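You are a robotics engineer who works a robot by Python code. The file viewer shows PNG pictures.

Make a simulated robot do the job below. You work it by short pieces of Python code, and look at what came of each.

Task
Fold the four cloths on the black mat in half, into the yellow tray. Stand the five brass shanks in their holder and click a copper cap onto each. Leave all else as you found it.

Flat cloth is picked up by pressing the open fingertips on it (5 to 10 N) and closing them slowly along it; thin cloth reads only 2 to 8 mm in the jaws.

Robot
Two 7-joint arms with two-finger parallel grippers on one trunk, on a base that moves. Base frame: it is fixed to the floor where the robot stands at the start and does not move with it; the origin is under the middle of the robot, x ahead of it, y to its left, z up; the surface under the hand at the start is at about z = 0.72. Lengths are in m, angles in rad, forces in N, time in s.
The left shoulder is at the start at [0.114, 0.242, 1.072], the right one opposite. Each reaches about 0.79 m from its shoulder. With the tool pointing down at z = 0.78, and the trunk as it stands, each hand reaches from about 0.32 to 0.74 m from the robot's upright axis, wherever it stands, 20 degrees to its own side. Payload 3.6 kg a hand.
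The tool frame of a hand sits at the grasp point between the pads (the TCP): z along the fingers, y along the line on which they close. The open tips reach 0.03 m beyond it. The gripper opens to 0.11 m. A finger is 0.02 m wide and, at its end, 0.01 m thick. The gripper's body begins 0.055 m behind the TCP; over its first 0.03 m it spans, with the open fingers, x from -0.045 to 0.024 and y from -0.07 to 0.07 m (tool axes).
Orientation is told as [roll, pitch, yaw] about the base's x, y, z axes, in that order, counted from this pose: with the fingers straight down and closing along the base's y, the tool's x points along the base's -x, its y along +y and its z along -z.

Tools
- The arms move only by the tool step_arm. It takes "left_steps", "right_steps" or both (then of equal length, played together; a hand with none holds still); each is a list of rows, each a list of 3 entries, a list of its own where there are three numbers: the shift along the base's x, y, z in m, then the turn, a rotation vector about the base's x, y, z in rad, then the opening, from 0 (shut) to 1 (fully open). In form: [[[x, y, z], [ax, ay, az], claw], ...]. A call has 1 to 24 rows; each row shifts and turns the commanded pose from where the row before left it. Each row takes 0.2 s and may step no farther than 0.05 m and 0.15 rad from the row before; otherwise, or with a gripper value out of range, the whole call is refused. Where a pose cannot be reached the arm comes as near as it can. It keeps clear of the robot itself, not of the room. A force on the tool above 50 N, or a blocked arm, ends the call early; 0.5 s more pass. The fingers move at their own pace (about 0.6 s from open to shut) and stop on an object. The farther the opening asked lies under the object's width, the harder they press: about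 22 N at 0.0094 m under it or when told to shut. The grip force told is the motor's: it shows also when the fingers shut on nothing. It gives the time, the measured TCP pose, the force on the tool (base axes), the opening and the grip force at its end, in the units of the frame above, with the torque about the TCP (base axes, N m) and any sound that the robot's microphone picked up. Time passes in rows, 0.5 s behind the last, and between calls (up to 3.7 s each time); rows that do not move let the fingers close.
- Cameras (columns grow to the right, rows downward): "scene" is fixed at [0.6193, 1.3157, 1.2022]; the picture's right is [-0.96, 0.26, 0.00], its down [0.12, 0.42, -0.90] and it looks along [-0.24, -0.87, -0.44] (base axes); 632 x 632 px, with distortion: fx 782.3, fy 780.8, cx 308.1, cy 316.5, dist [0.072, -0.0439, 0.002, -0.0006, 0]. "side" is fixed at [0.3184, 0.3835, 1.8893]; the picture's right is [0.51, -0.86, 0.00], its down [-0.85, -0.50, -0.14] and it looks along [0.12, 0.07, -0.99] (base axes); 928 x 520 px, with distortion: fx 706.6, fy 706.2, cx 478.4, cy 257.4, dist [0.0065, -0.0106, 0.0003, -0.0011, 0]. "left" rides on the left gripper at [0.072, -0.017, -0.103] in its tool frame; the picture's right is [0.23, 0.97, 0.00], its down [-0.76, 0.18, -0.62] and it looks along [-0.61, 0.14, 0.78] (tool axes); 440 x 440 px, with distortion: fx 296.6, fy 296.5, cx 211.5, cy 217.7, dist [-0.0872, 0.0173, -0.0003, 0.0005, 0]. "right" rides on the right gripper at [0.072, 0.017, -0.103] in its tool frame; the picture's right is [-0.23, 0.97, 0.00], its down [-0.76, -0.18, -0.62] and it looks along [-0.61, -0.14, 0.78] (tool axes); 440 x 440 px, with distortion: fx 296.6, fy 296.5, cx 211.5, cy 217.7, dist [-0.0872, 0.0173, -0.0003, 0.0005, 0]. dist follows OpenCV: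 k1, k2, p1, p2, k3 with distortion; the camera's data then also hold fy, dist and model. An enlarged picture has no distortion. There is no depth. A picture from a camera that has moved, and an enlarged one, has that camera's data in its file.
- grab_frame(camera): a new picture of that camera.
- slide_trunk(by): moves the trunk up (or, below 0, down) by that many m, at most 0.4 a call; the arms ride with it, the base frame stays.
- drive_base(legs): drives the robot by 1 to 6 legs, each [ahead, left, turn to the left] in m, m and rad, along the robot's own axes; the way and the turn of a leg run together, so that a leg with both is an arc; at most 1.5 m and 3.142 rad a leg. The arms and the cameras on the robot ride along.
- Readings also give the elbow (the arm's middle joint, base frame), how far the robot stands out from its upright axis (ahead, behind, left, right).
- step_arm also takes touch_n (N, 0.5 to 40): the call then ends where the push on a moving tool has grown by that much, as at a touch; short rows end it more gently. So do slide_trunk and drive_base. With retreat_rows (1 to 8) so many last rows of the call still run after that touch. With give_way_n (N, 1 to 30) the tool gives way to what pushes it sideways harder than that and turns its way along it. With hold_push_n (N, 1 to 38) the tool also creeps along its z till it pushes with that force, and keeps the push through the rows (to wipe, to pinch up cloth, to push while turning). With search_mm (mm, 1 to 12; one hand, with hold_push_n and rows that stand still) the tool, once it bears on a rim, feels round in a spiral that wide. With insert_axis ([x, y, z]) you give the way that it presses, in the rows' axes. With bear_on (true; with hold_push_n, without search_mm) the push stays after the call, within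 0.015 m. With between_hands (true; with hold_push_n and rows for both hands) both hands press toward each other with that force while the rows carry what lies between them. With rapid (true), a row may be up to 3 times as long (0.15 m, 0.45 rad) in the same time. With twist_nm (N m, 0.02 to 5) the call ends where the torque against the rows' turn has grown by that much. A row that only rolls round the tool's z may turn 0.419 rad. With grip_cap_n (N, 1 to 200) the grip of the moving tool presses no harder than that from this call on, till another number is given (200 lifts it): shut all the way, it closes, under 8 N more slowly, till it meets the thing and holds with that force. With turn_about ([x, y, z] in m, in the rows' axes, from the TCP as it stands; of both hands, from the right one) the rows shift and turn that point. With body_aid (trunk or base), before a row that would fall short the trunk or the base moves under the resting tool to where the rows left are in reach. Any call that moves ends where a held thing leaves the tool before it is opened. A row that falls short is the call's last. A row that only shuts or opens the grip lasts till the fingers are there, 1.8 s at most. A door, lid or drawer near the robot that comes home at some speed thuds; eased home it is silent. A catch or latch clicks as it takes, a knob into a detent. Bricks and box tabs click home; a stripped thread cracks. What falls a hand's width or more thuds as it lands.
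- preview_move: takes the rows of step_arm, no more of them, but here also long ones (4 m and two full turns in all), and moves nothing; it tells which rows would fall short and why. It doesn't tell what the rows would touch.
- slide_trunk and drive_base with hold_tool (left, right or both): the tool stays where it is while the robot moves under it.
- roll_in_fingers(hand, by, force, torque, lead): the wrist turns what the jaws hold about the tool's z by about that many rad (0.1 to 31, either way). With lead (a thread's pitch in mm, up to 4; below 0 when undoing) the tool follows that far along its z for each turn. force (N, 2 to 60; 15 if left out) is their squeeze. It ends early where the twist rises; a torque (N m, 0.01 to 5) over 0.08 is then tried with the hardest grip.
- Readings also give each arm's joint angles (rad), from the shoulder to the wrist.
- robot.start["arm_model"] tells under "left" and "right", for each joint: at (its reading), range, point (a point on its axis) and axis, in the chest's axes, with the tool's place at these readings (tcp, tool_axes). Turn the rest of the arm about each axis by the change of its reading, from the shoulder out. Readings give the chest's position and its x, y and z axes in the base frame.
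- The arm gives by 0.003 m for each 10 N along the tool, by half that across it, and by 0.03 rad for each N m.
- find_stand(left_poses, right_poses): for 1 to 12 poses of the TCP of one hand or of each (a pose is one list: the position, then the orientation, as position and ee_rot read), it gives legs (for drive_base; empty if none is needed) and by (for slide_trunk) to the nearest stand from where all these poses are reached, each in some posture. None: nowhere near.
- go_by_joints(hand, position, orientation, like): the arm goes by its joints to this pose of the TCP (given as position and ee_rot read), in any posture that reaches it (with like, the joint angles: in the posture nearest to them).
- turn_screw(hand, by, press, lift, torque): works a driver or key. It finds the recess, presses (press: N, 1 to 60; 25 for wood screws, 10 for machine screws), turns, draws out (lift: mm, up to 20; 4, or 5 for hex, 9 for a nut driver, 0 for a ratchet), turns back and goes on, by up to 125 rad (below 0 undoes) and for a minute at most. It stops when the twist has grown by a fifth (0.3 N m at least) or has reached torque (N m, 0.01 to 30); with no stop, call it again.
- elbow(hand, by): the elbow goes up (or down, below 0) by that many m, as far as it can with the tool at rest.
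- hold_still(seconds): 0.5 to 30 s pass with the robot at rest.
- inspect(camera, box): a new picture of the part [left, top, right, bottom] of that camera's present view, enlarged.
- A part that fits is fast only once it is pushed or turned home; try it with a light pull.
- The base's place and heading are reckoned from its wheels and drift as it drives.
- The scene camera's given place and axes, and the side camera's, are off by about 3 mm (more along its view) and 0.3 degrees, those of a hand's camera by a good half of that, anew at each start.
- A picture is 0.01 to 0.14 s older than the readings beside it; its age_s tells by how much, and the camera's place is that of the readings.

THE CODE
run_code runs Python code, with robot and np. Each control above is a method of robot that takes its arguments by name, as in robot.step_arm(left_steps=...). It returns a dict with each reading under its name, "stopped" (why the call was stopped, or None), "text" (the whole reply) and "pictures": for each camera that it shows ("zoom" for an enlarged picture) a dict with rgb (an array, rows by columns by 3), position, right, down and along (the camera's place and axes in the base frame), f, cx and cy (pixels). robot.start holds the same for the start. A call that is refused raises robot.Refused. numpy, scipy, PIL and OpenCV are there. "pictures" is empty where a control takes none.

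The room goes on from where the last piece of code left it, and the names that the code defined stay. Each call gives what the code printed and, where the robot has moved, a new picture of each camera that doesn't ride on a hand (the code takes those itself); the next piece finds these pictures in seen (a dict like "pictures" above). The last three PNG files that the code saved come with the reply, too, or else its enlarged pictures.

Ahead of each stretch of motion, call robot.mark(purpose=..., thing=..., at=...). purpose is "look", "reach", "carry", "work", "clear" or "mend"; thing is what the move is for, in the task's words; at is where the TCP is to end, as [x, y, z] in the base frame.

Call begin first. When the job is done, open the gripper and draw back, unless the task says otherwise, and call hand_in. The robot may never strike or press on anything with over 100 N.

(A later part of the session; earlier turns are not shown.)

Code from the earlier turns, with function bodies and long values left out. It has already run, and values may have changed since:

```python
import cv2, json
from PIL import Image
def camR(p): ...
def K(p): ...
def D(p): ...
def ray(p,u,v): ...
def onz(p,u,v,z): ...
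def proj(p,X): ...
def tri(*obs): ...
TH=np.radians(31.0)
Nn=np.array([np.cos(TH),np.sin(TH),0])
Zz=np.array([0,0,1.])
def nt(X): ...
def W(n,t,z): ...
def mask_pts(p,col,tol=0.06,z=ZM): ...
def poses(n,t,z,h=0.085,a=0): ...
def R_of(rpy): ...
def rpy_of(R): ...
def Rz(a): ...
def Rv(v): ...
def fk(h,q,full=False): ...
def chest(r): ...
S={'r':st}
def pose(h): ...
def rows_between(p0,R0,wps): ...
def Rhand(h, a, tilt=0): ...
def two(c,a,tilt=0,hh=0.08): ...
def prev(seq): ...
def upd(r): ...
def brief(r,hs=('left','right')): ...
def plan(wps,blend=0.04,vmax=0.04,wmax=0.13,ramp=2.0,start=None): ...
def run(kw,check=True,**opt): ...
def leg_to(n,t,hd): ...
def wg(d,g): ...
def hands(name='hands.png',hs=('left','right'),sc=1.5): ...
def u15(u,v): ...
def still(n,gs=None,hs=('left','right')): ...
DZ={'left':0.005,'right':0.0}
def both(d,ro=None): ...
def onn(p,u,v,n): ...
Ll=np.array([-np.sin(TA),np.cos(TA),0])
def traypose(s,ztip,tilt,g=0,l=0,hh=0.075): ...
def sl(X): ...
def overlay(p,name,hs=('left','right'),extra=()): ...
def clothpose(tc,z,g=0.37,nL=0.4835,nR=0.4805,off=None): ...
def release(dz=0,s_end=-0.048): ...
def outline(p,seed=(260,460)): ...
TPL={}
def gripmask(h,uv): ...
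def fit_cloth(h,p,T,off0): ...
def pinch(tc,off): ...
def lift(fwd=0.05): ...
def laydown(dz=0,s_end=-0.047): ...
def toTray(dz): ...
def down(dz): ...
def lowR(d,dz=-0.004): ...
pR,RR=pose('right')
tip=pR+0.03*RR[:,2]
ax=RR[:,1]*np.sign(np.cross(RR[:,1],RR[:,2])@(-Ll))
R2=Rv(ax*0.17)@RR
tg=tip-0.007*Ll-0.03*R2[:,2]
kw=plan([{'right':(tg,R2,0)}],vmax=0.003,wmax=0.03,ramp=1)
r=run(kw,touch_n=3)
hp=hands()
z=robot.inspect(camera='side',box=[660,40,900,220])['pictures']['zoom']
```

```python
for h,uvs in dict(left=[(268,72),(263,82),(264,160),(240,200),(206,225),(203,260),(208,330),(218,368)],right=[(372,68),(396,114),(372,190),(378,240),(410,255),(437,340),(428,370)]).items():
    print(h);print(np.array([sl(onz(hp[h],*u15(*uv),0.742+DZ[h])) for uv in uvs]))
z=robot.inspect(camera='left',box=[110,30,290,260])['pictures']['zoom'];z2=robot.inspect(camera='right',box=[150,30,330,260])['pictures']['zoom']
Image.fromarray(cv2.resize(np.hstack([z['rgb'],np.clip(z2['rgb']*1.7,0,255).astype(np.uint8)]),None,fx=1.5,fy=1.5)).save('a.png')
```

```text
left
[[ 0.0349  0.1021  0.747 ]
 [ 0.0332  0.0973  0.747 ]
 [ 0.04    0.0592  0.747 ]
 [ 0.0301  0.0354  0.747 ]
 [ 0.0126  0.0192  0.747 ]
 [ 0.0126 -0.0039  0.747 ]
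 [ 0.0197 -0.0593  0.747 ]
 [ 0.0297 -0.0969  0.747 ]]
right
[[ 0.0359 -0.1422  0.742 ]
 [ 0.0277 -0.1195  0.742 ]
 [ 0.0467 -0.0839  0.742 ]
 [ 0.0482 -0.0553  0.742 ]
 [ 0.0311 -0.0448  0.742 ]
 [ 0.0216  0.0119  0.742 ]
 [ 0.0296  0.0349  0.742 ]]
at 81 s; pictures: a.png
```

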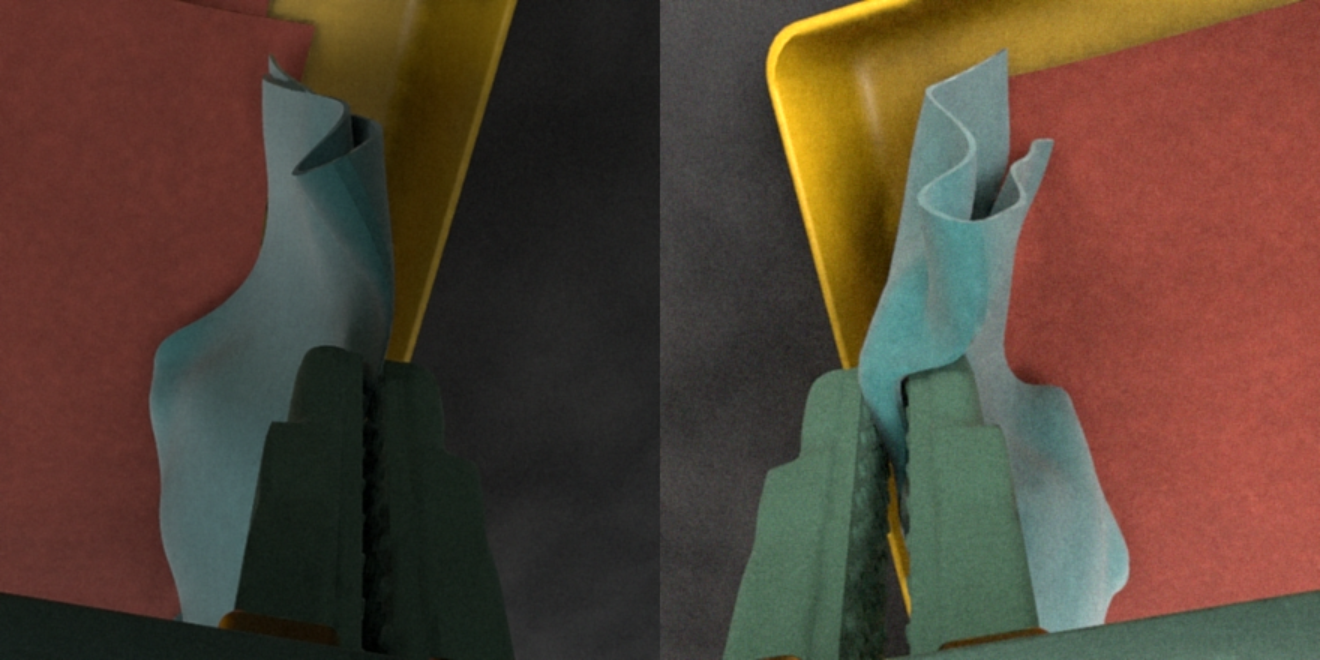

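```python
pn,Rn,_=traypose(0.035,0.85,0.35)['right'];pc,Rc=pose('right');dp=Rn.T@(pc-pn);dR=Rn.T@Rc
def tp2(s,z,tilt,g=0,l=0.007):
    d=traypose(s,z,tilt,g,l);p,R,_=d['right'];d['right']=(p+R@dp,R@dR,g);return d
dz=0.005
wps=[tp2(0.066,0.845+dz,0.55),tp2(0.066,0.830+dz,0.58),tp2(0.030,0.820+dz,0.56),tp2(-0.022,0.769+dz,0.42),tp2(-0.049,0.738+dz,0.26)]
robot.mark(purpose='carry',thing=S['thing'],at=list(wps[-1]['left'][0]))
kw=plan(wps,vmax=0.016,wmax=0.1,blend=0.012);print(len(kw['left_steps']))
r=run(kw);brief(r)
hp=hands()
z=robot.inspect(camera='side',box=[665,85,835,185])['pictures']['zoom'];Image.fromarray(np.clip(z['rgb']*1.6,0,255).astype(np.uint8)).save('a.png')
```

```text
14
t 84.1 stopped: None base [0.2343, -0.188, 0.544] nt [ 0.104  -0.2818]
  left nt [ 0.7552 -0.2441  0.7765] rot [0.26, 0.005, -0.862] F [0.8, -1.0, -0.6] w 0.0022 gf 22.0 elbow [ 0.5021 -0.0497  0.932 ]
  right nt [ 0.784  -0.3928  0.7672] rot [-0.264, 0.164, 2.239] F [-1.4, 1.1, -0.3] w 0.0067 gf 21.8 elbow [ 0.5099 -0.5572  0.9532]
  > left joints allow a turn about the tool's z of: [2.967, -3.316]
  > right joints allow a turn about the tool's z of: [4.014, -2.618]
at 84 s; pictures: scene, side, hands.png, a.png
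```

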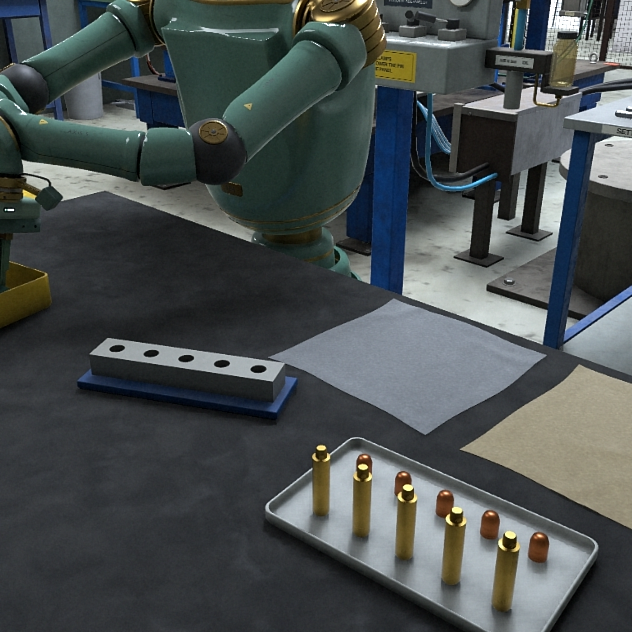

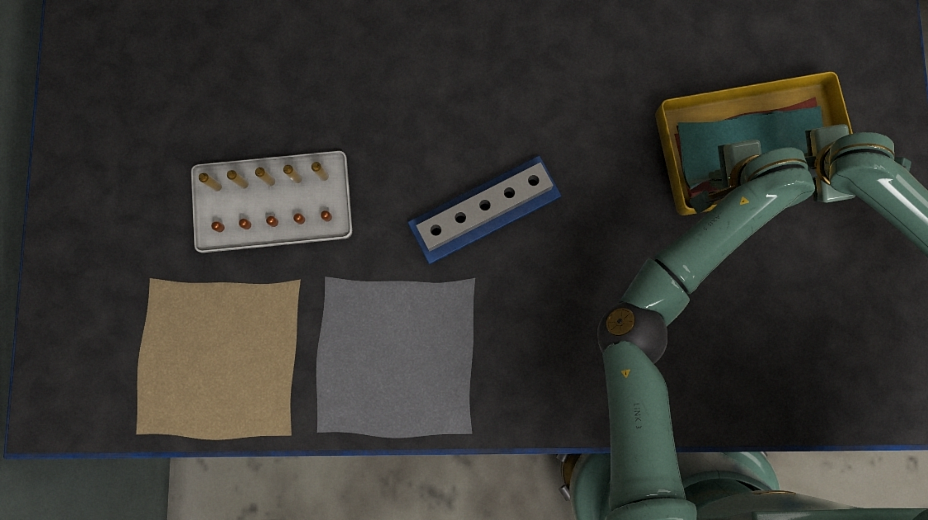

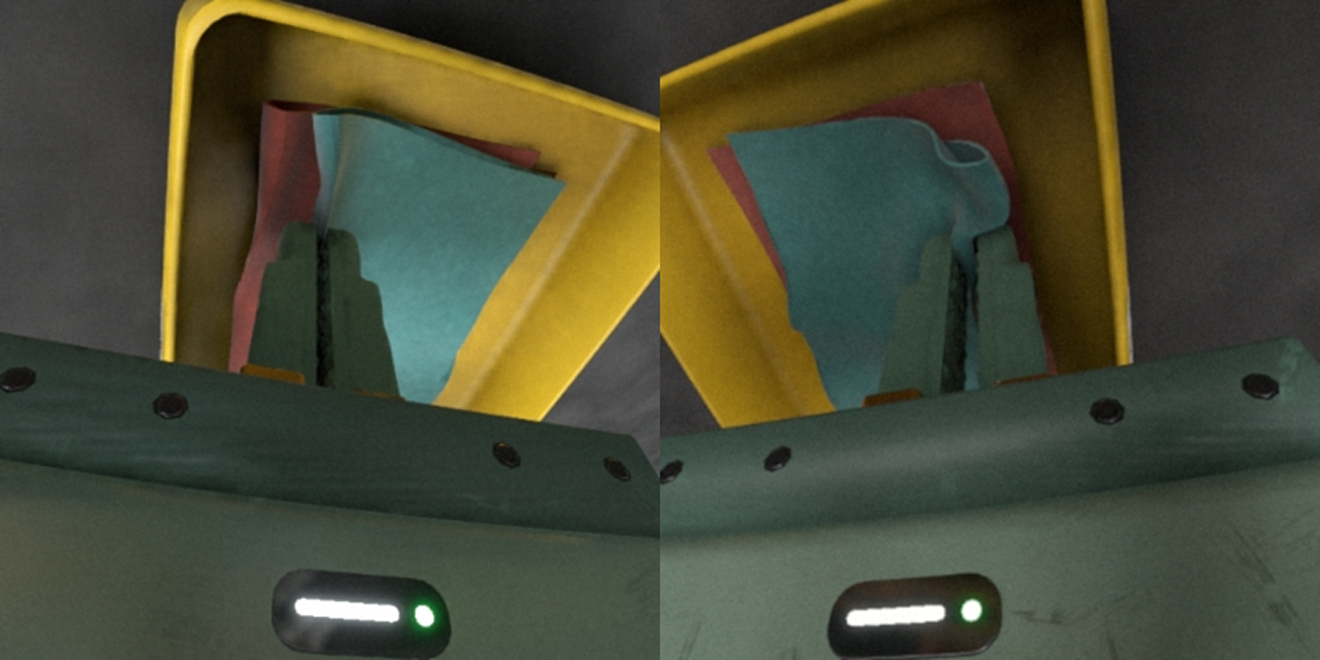

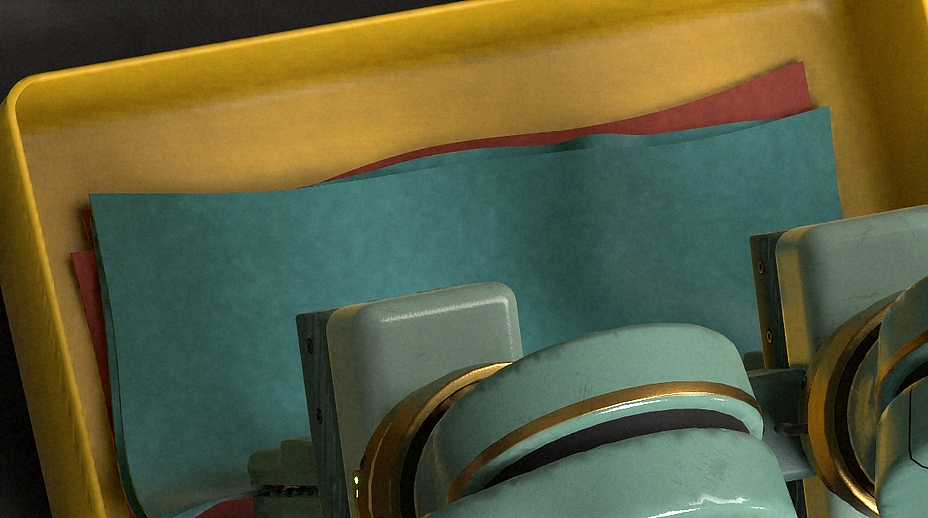

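```python
def release(fn,dz,s_end,nxt):
    robot.mark(purpose='clear',thing=S['thing'],at=list(fn(s_end,0.80,0.2)['left'][0]))
    kw=plan([fn(s_end-0.006,0.753+dz,0.24,0.15),fn(s_end-0.008,0.79+dz,0.2,0.15)],vmax=0.014,blend=0.008,ramp=1)
    for k in kw: kw[k]=[[[0,0,0],[0,0,0],0.15]]+[[a,b,0.15] for a,b,c in kw[k]]
    r=run(kw);return r
r=release(tp2,0.005,-0.049,None);brief(r)
hp=hands()
```

```text
t 86.2 stopped: None base [0.2343, -0.188, 0.544] nt [ 0.104  -0.2818]
  left nt [ 0.7479 -0.2441  0.8293] rot [0.202, 0.0, -0.855] F [0.2, 0.2, -0.9] w 0.0163 gf 0.0 elbow [ 0.5119 -0.0487  0.954 ]
  right nt [ 0.778  -0.3935  0.8198] rot [-0.213, 0.173, 2.239] F [-0.5, -0.3, -0.4] w 0.0166 gf 0.0 elbow [ 0.5182 -0.5588  0.9771]
  > left joints allow a turn about the tool's z of: [3.142, -2.793]
  > right joints allow a turn about the tool's z of: [3.316, -2.618]
at 86 s; pictures: scene, side, hands.png
```

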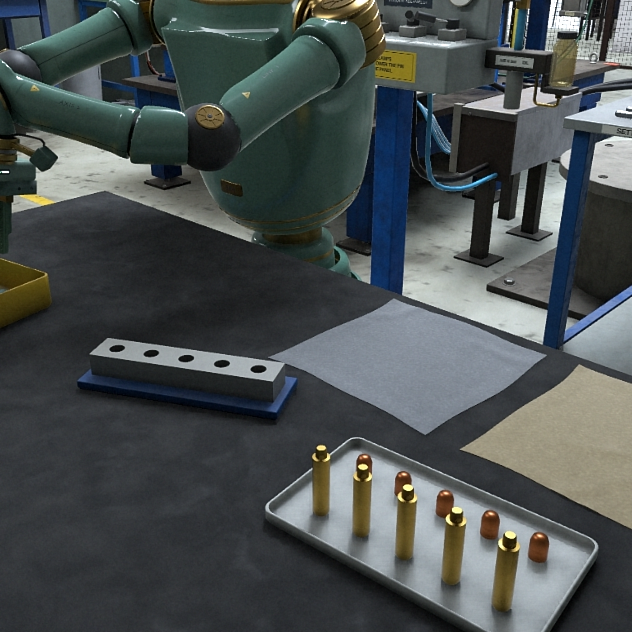

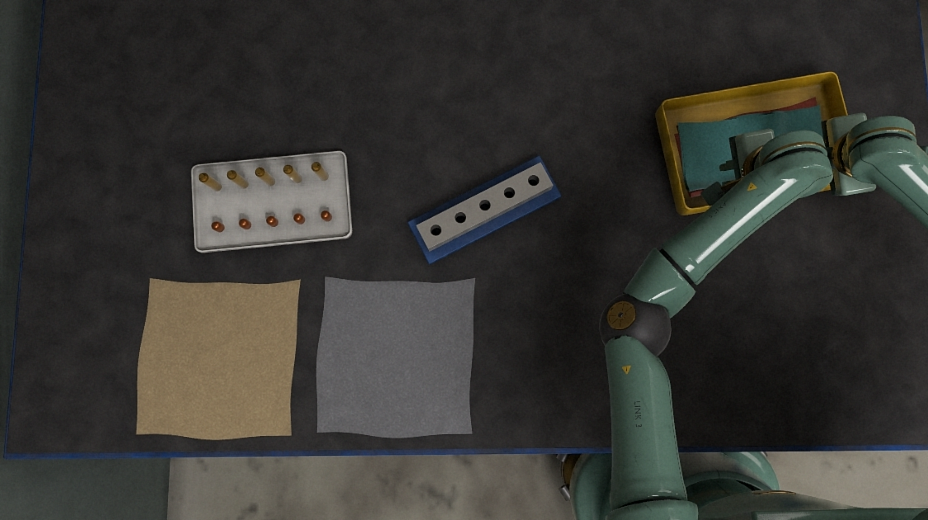

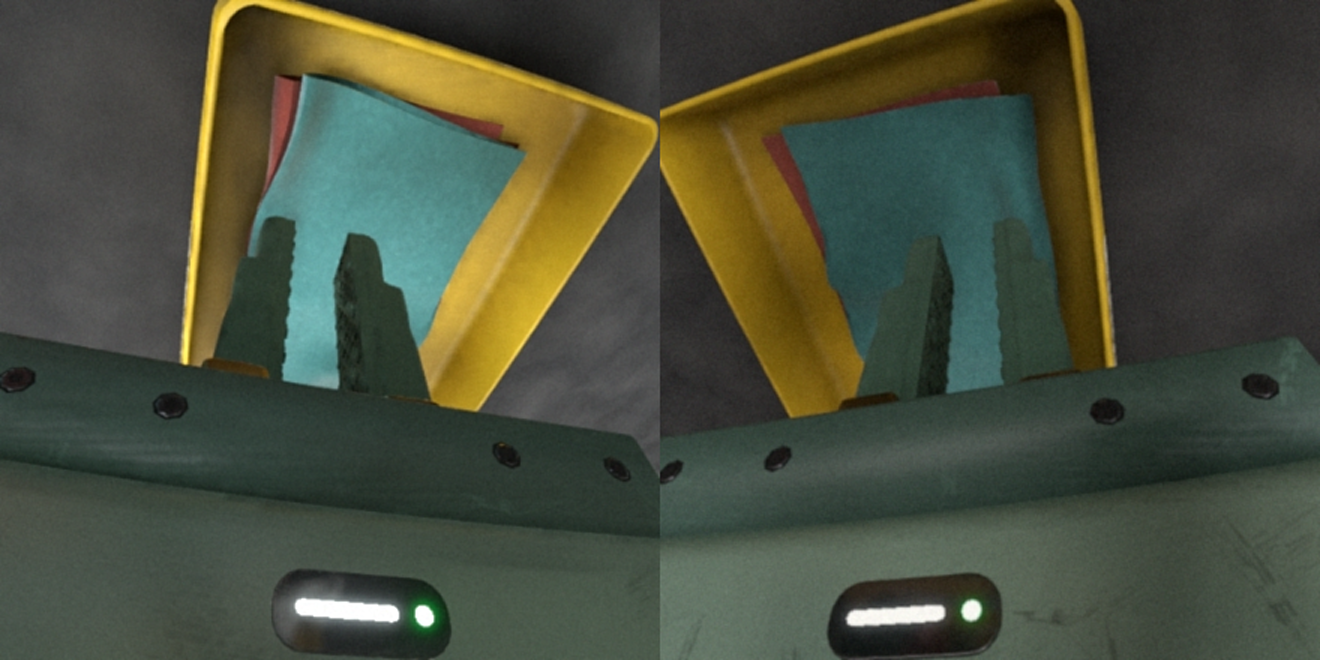

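```python
S['thing']='grey cloth'
Z0={h:DZ[h]*Zz for h in DZ}
robot.mark(purpose='reach',thing=S['thing'],at=list(clothpose(0.3005,0.748,off=Z0)['left'][0]))
kw=plan([traypose(-0.10,0.82,0.15,0.2),clothpose(-0.282,0.825,off=Z0)],blend=0.04)
r=run(kw)
z=robot.inspect(camera='side',box=[640,55,880,235])['pictures']['zoom'];Image.fromarray(np.clip(z['rgb']*1.4,0,255).astype(np.uint8)).save('a.png')
r=upd(robot.drive_base(legs=[leg_to(0.104,0.300,TH)]));brief(r)
hp=hands()
offc={h:fit_cloth(h,hp[h],TPL['grey'],Z0[h]) for h in hp}
```

```text
t 93.2 stopped: None base [-0.0704, 0.3263, 0.536] nt [0.1077 0.316 ]
  left nt [0.4881 0.3854 0.8313] rot [-0.002, 0.002, -1.04] F [0.5, -0.4, -0.6] w 0.0414 gf 0.2 elbow [0.4936 0.6661 0.95  ]
  right nt [0.4822 0.2354 0.8255] rot [0.0, -0.002, 2.105] F [-0.3, -0.3, 0.2] w 0.0407 gf 0.1 elbow [ 0.4974 -0.0519  0.984 ]
left off nt [ 0.002  -0.0069  0.005 ] pts 141 rms mm 0.65
right off nt [ 0.0057 -0.0076  0.    ] pts 121 rms mm 1.1
at 93 s; pictures: scene, side, a.png, hands.png
```

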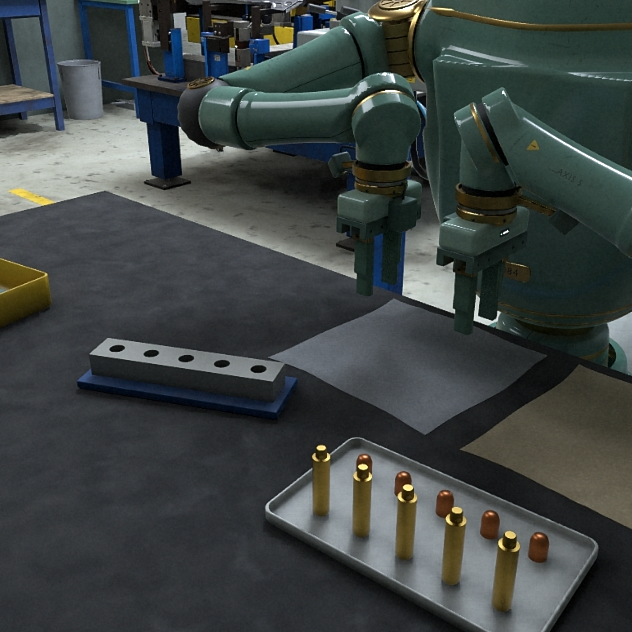

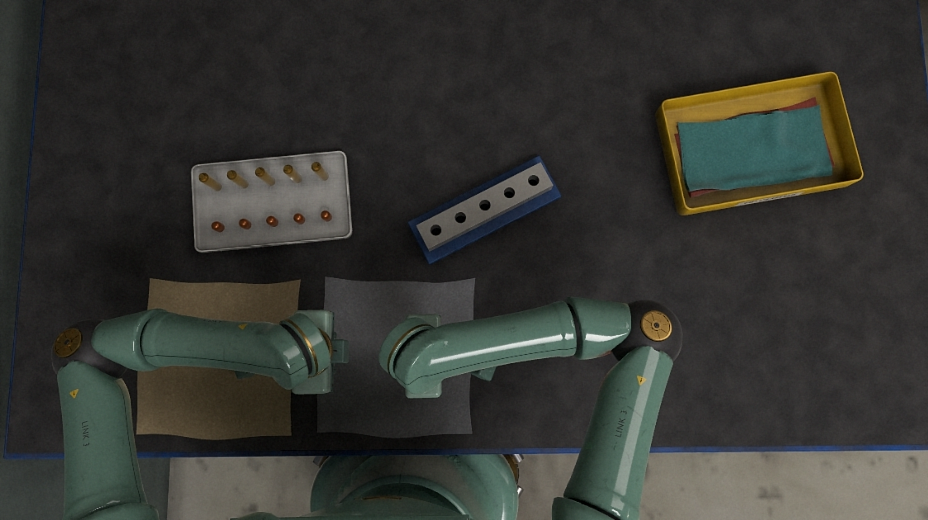

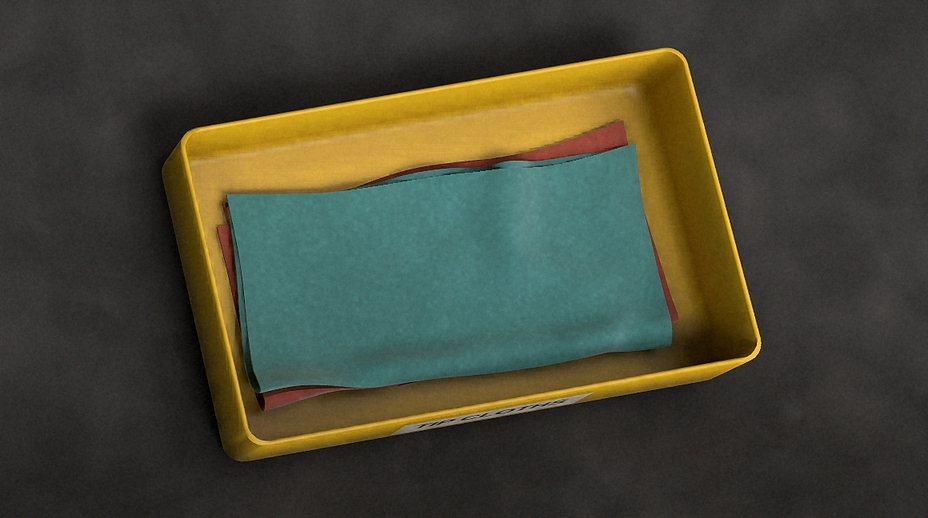

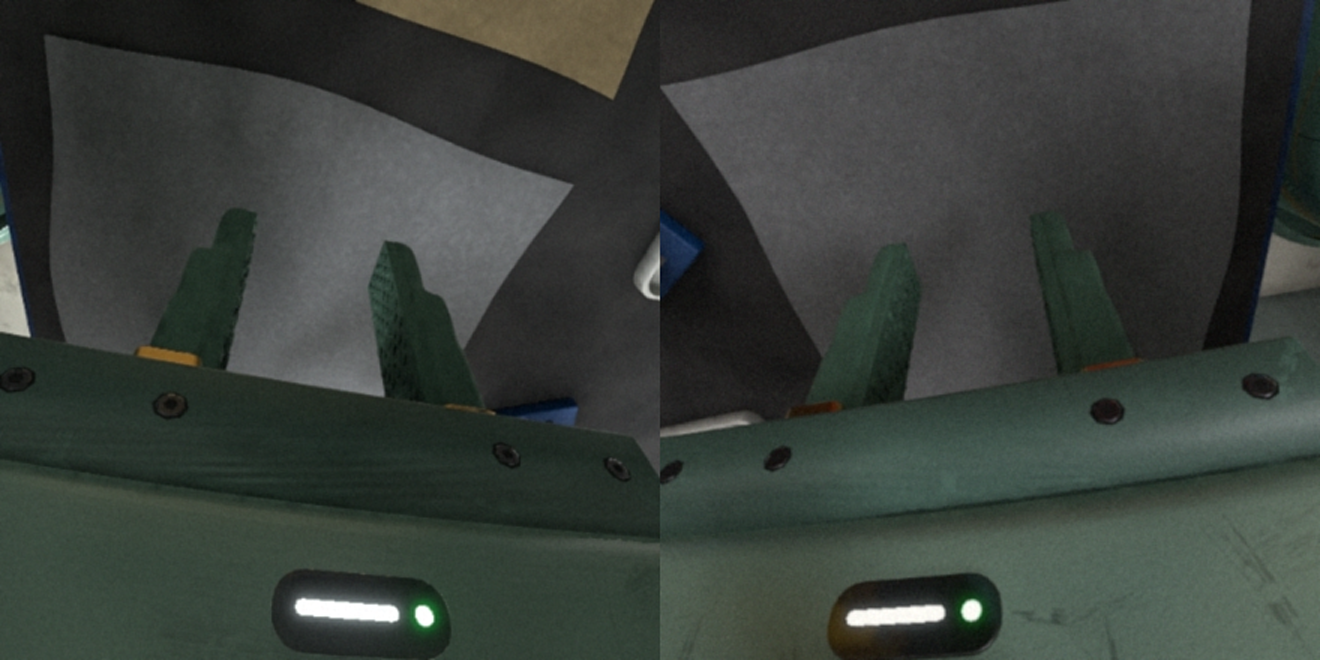

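```python
def pinch(tc,off,tg=None):
    tg=tg or clothpose(tc,0.7525,0.37,0.481,0.4785,off)
    robot.mark(purpose='reach',thing=S['thing'],at=list(tg['left'][0]))
    r=run(plan([tg],vmax=0.028));brief(r)
    robot.mark(purpose='work',thing=S['thing'],at=list(tg['left'][0]-0.004*Zz))
    gs=[0.37]*5+[0.31,0.25,0.19,0.125,0.06,0,0]
    r=run(still(len(gs),gs),check=False,hold_push_n=7);brief(r);return r
r=pinch(0.3006,offc)
hp=hands()
z=robot.inspect(camera='scene',box=[270,220,560,450])['pictures']['zoom'];Image.fromarray(z['rgb']).save('a.png')
```

```text
t 95.3 stopped: None base [-0.0702, 0.3261, 0.536] nt [0.1078 0.3157]
  left nt [0.4826 0.369  0.7572] rot [0.0, -0.005, -1.03] F [0.3, -0.5, -0.2] w 0.0414 gf 0.1 elbow [0.4587 0.6506 0.8829]
  right nt [0.4843 0.2195 0.7519] rot [0.0, 0.0, 2.108] F [-0.4, -0.2, 0.0] w 0.0407 gf 0.1 elbow [ 0.4633 -0.0696  0.928 ]
  > left joints allow a turn about the tool's z of: [4.014, -2.269]
  > right joints allow a turn about the tool's z of: [2.269, -4.014]
t 112.9 stopped: None base [-0.0702, 0.3261, 0.536] nt [0.1078 0.3157]
  left nt [0.4828 0.3685 0.7529] rot [0.002, -0.007, -1.03] F [1.1, -0.9, 5.7] w 0.0022 gf 18.1 elbow [0.4582 0.6521 0.8829]
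  right nt [0.4843 0.2189 0.7479] rot [0.002, -0.002, 2.108] F [-0.7, 1.1, 6.4] w 0.0074 gf 1.6 elbow [ 0.4621 -0.0699  0.9261]
  > left joints allow a turn about the tool's z of: [4.014, -2.269]
  > right joints allow a turn about the tool's z of: [2.269, -3.84]
at 113 s; pictures: scene, side, hands.png, a.png
```

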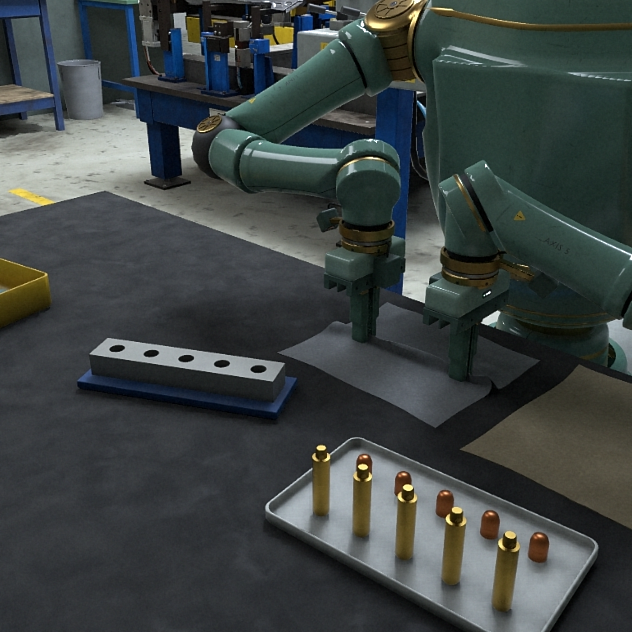

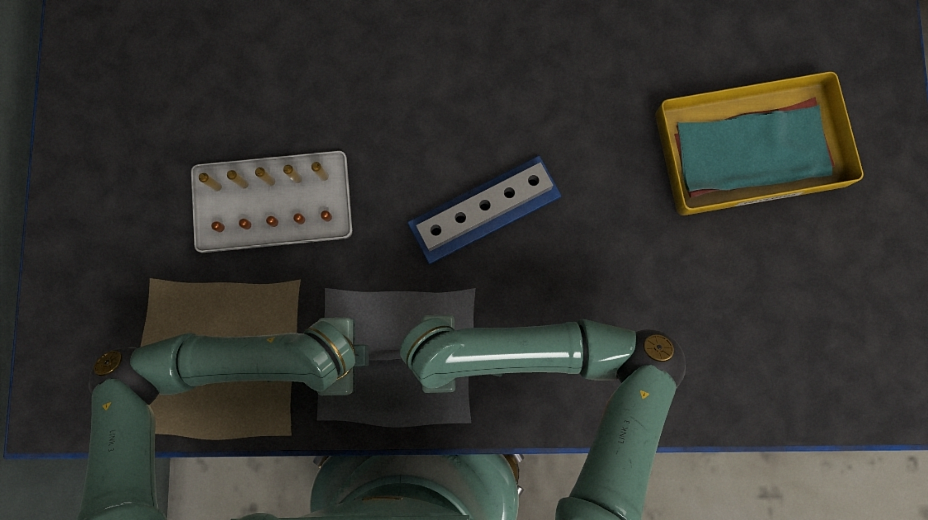

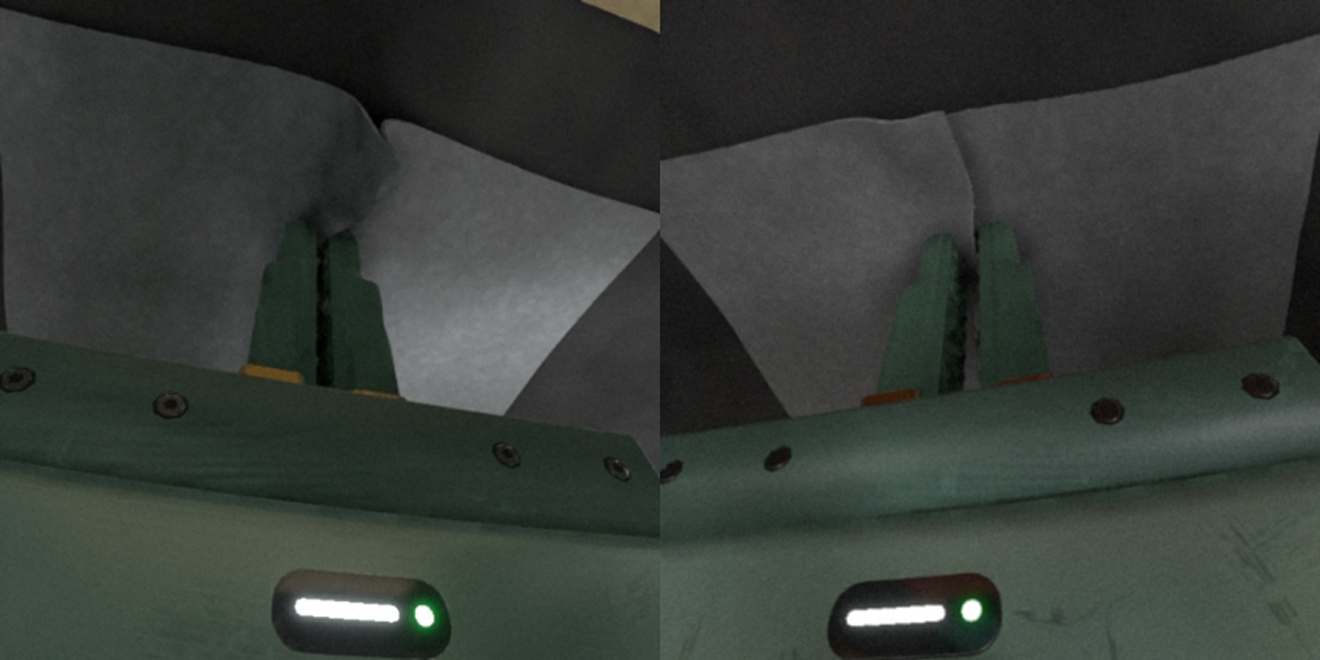

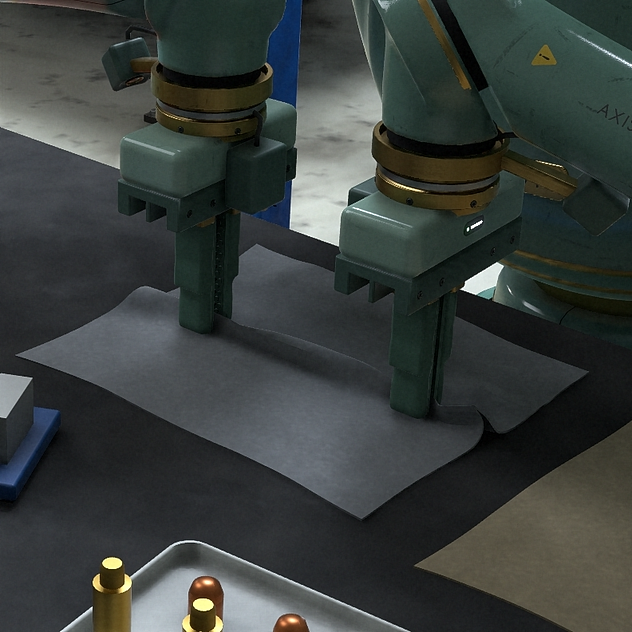

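```python
def lift(fwd=0.05):
    robot.mark(purpose='work',thing=S['thing'],at=list(pose('left')[0]+0.18*Zz+fwd*Nn))
    kw=plan([both(0.14*Zz),both(0.172*Zz+fwd*Nn)],vmax=0.03,blend=0.03,ramp=3)
    for k in kw: kw[k]=[[[0,0,0.002],[0,0,0],0],[[0,0,0.002],[0,0,0],0],[[0,0,0.004],[0,0,0],0]]+kw[k]
    r=run(kw);brief(r);return r
r=lift()
hp=hands()
z=robot.inspect(camera='scene',box=[270,140,560,430])['pictures']['zoom'];Image.fromarray(z['rgb']).save('a.png')
```

```text
t 115.9 stopped: None base [-0.0702, 0.326, 0.536] nt [0.1077 0.3156]
  left nt [0.5326 0.3689 0.9298] rot [0.0, 0.003, -1.035] F [0.4, -0.7, -0.3] w 0.0022 gf 17.8 elbow [0.5253 0.6469 1.041 ]
  right nt [0.5346 0.2186 0.9246] rot [0.0, -0.002, 2.114] F [-0.4, -0.1, -0.1] w 0.0022 gf 17.3 elbow [ 0.5046 -0.0651  1.065 ]
  > left joints allow a turn about the tool's z of: [4.363, -3.316]
  > right joints allow a turn about the tool's z of: [3.316, -4.189]
at 116 s; pictures: scene, side, hands.png, a.png
```

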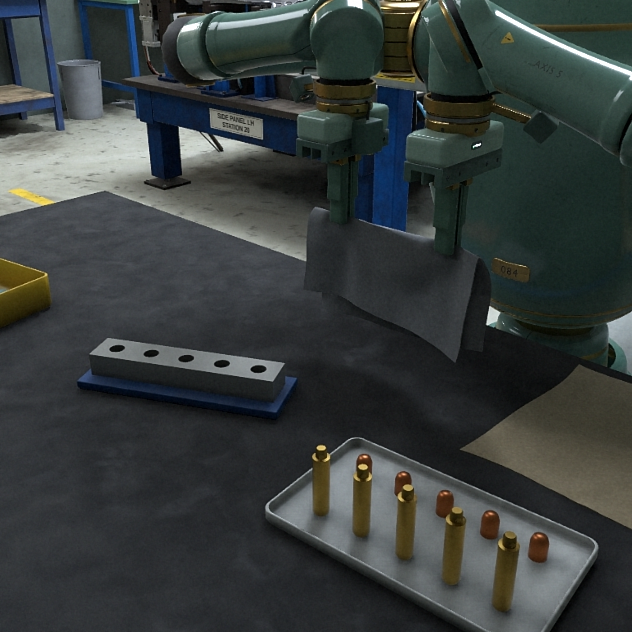

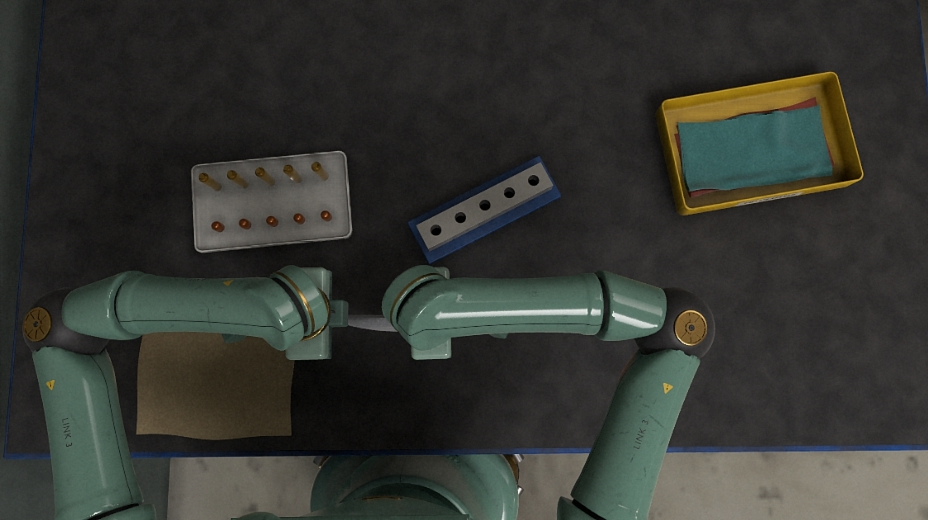

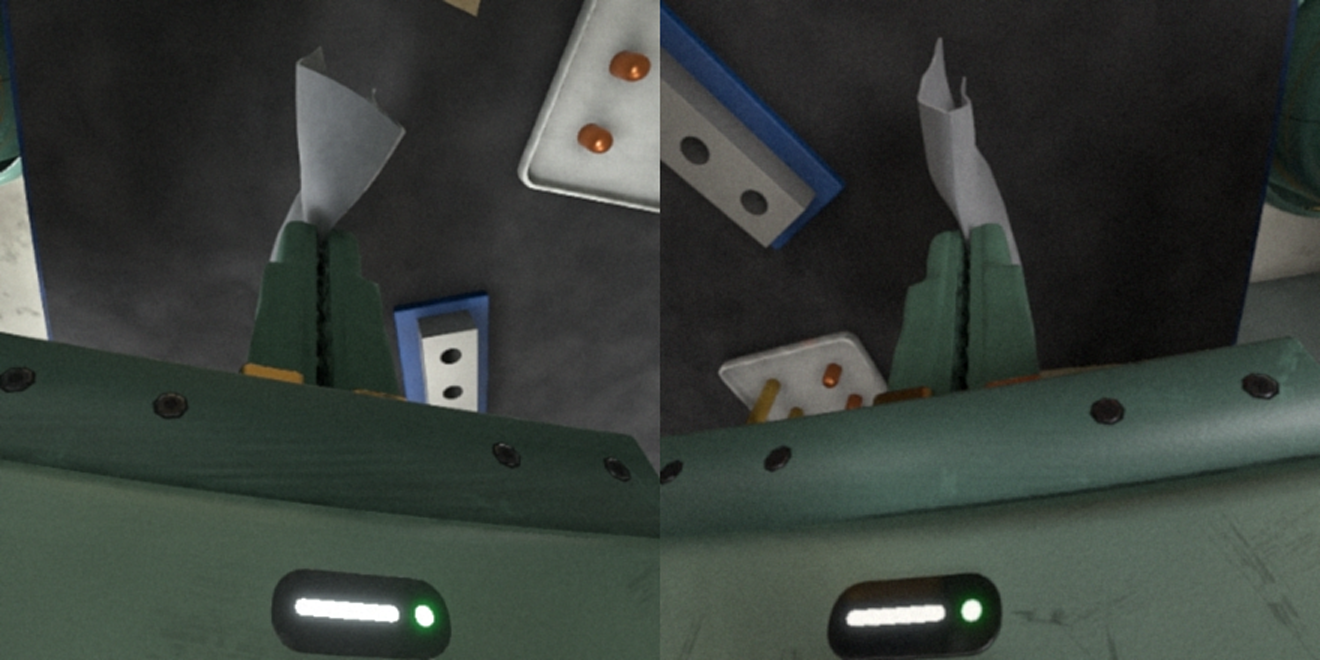

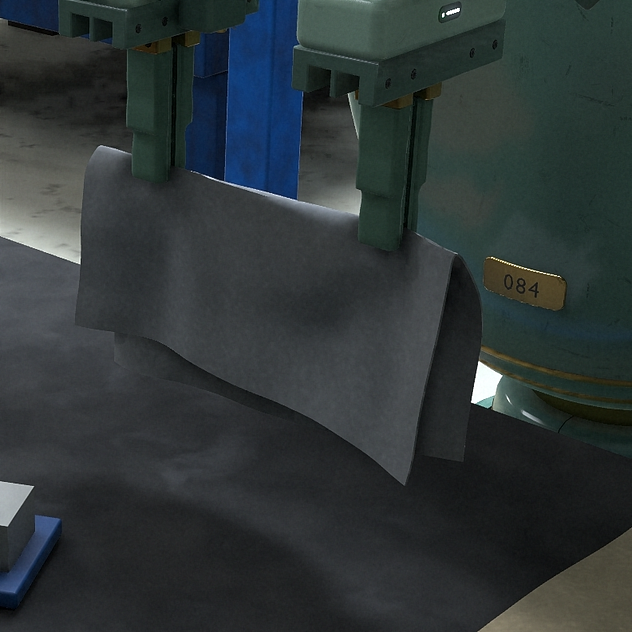

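```python
def shifted(p,o):
    q=dict(p);q['position']=np.array(p['position'])-o;return q
Lh=shifted(hp['left'],offc['left']);Rh=shifted(hp['right'],offc['right'])
for nm,a,b in [('left far',(z,407,486),(Lh,*u15(373,88))),('left near',(z,463,461),(Lh,*u15(320,46))),('right far',(z,76,327),(Rh,*u15(280,37))),('right near',(z,115,360),(Rh,*u15(304,76)))]:
    X,e=tri(a,b);print(nm,nt(X),e)
zz=robot.inspect(camera='scene',box=[290,260,400,350])['pictures']['zoom'];Image.fromarray(np.clip(zz['rgb']*2.0,0,255).astype(np.uint8)).save('a.png')
```

```text
left far [0.5525 0.4111 0.7806] [2.9, 2.9]
left near [0.5219 0.424  0.788 ] [3.2, 3.2]
right far [0.5362 0.1657 0.7885] [3.8, 3.8]
right near [0.5291 0.1883 0.7718] [1.8, 1.8]
at 117 s; pictures: a.png
```

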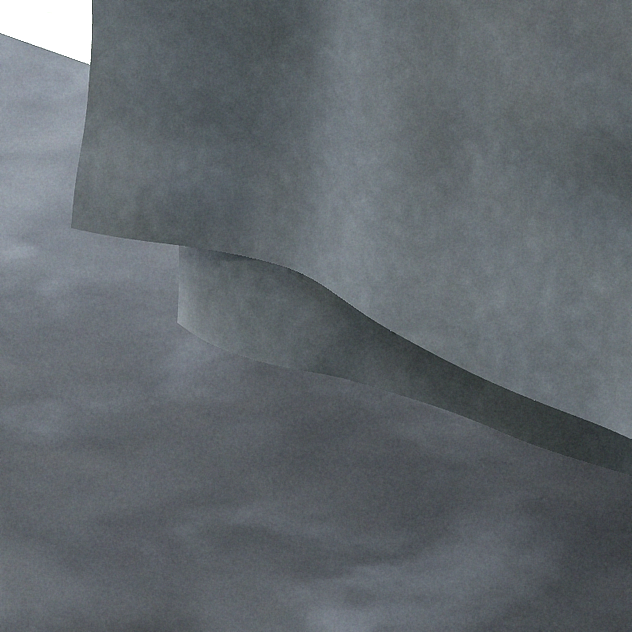

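```python
OFF={'left':W(-0.002,-0.007,0.005),'right':W(0.001,-0.007,0.0)}
dz=0.010
robot.mark(purpose='carry',thing=S['thing'],at=list(traypose(-0.047,0.737+dz,0.26)['left'][0]))
r=upd(robot.drive_base(legs=[leg_to(0.108,-0.28,TH)]));brief(r)
kw=plan([traypose(0.025,0.90,0.55),traypose(0.058,0.868+dz,0.58)],vmax=0.035,blend=0.03)
r=run(kw);brief(r)
hp=hands()
z=robot.inspect(camera='side',box=[670,45,870,135])['pictures']['zoom'];overlay(z,'a.png')
```

```text
t 120.8 stopped: None base [0.2331, -0.1919, 0.511] nt [ 0.101  -0.2845]
  left nt [ 0.5244 -0.2355  0.9301] rot [0.0, 0.002, -1.052] F [0.5, -0.3, -0.1] w 0.0022 gf 18.1 elbow [0.5222 0.0422 1.041 ]
  right nt [ 0.523  -0.3858  0.9252] rot [0.0, 0.0, 2.094] F [-0.7, -0.1, 0.2] w 0.0022 gf 18.4 elbow [ 0.4891 -0.6694  1.0651]
t 124.0 stopped: None base [0.2329, -0.1916, 0.511] nt [ 0.101  -0.2842]
  left nt [ 0.8548 -0.2339  0.9074] rot [0.578, 0.003, -0.864] F [-0.4, -0.5, -1.3] w 0.0022 gf 17.7 elbow [ 0.5299 -0.0733  1.0128]
  right nt [ 0.8828 -0.3817  0.9021] rot [-0.581, 0.0, 2.279] F [-0.6, 0.2, -0.7] w 0.0022 gf 17.5 elbow [ 0.5189 -0.5205  1.023 ]
  > left joints allow a turn about the tool's z of: [2.793, -3.491]
  > right joints allow a turn about the tool's z of: [4.014, -2.269]
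at 125 s; pictures: scene, side, hands.png, a.png
```

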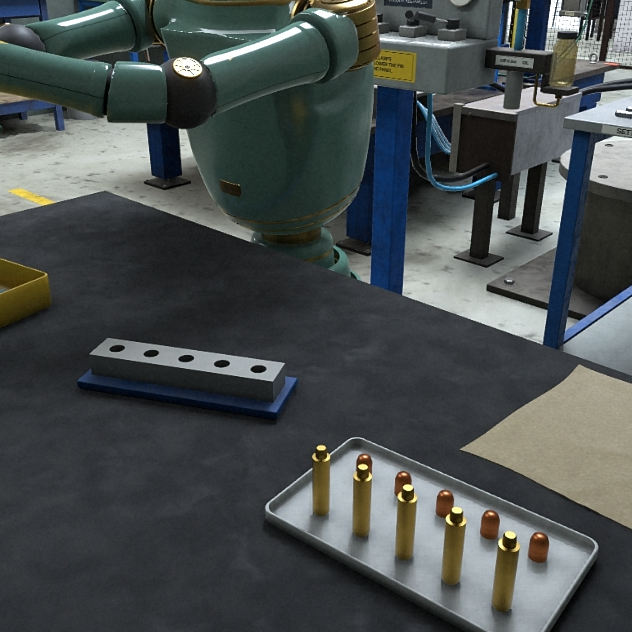

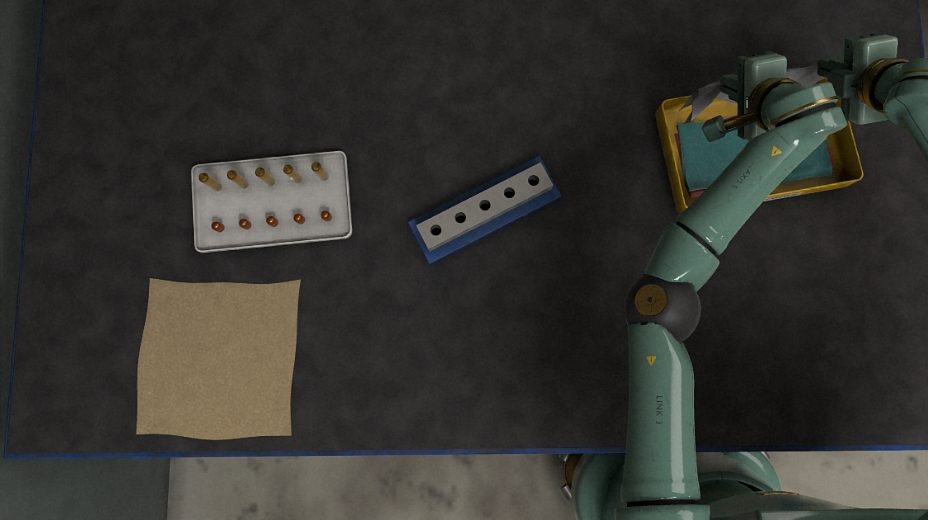

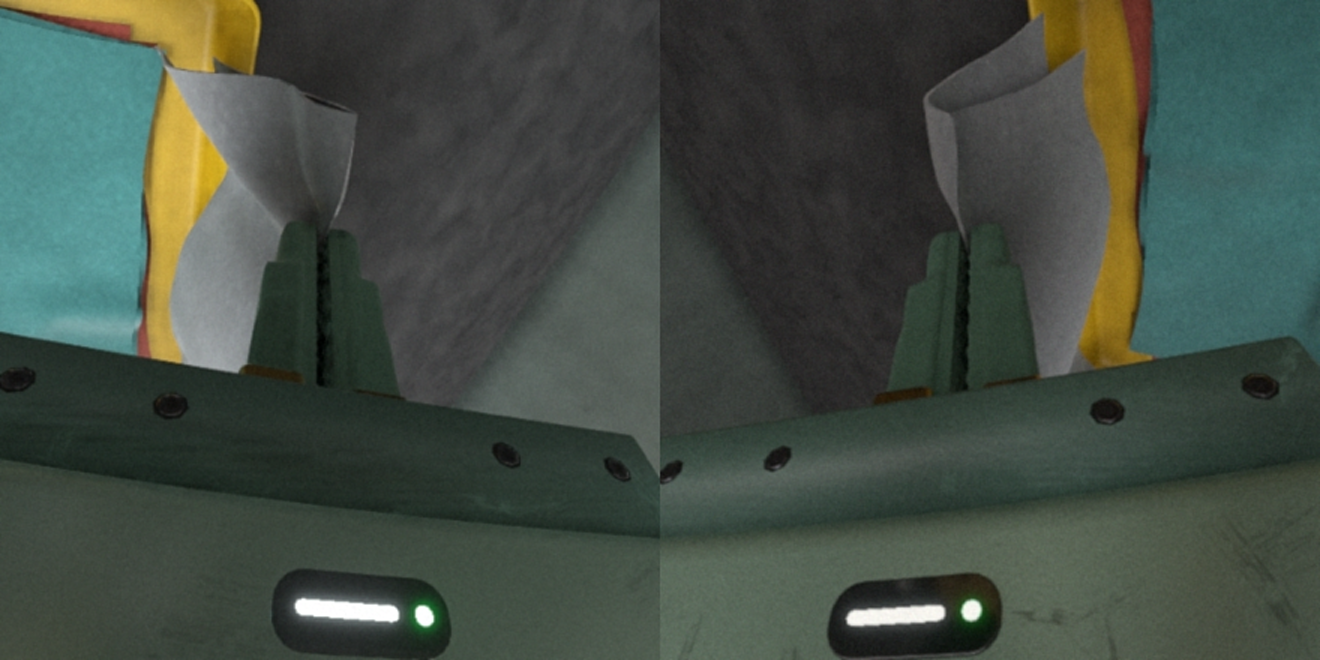

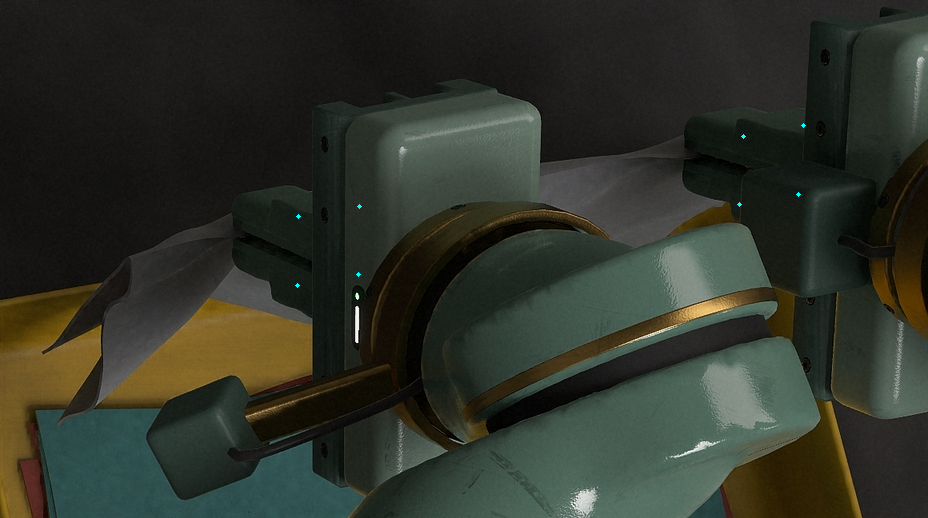

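```python
OFF={'left':W(-0.007,-0.0155,0.005),'right':W(-0.0045,-0.0155,0.0)}
def tp3(s,z,tilt,g=0,l=0,roll=0.07,sp=0.002):
    d=traypose(s,z,tilt,g,l,hh=0.075+sp);o={}
    for h,(p,R,_) in d.items():
        sg=1 if h=='left' else -1;tip=p+0.03*R[:,2]
        ax=R[:,1]*np.sign(np.cross(R[:,1],R[:,2])@(sg*Ll));R2=Rv(ax*roll)@R;o[h]=(tip-0.03*R2[:,2],R2,g)
    return o
def lay3(dz,s0=0.062,se=-0.048):
    return [tp3(s0,0.846+dz,0.58),tp3(s0,0.831+dz,0.58),tp3(0.028,0.821+dz,0.56),tp3(-0.022,0.769+dz,0.42),tp3(se,0.738+dz,0.26)]
wps=lay3(dz)
robot.mark(purpose='carry',thing=S['thing'],at=list(wps[-1]['left'][0]))
kw=plan(wps,vmax=0.016,wmax=0.1,blend=0.012);print(len(kw['left_steps']))
r=run(kw);brief(r)
hp=hands()
z=robot.inspect(camera='side',box=[665,85,835,185])['pictures']['zoom'];Image.fromarray(np.clip(z['rgb']*1.6,0,255).astype(np.uint8)).save('a.png')
```

```text
13
t 127.6 stopped: None base [0.2329, -0.1916, 0.511] nt [ 0.101  -0.2842]
  left nt [ 0.753  -0.2581  0.7819] rot [0.264, 0.066, -0.843] F [0.7, -0.7, -0.8] w 0.0022 gf 18.1 elbow [ 0.5038 -0.0741  0.936 ]
  right nt [ 0.7811 -0.4047  0.7769] rot [-0.263, 0.065, 2.26] F [-0.7, 0.8, -0.3] w 0.0022 gf 17.9 elbow [ 0.4946 -0.5691  0.948 ]
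  > left joints allow a turn about the tool's z of: [3.142, -3.316]
  > right joints allow a turn about the tool's z of: [4.014, -2.443]
at 128 s; pictures: scene, side, hands.png, a.png
```

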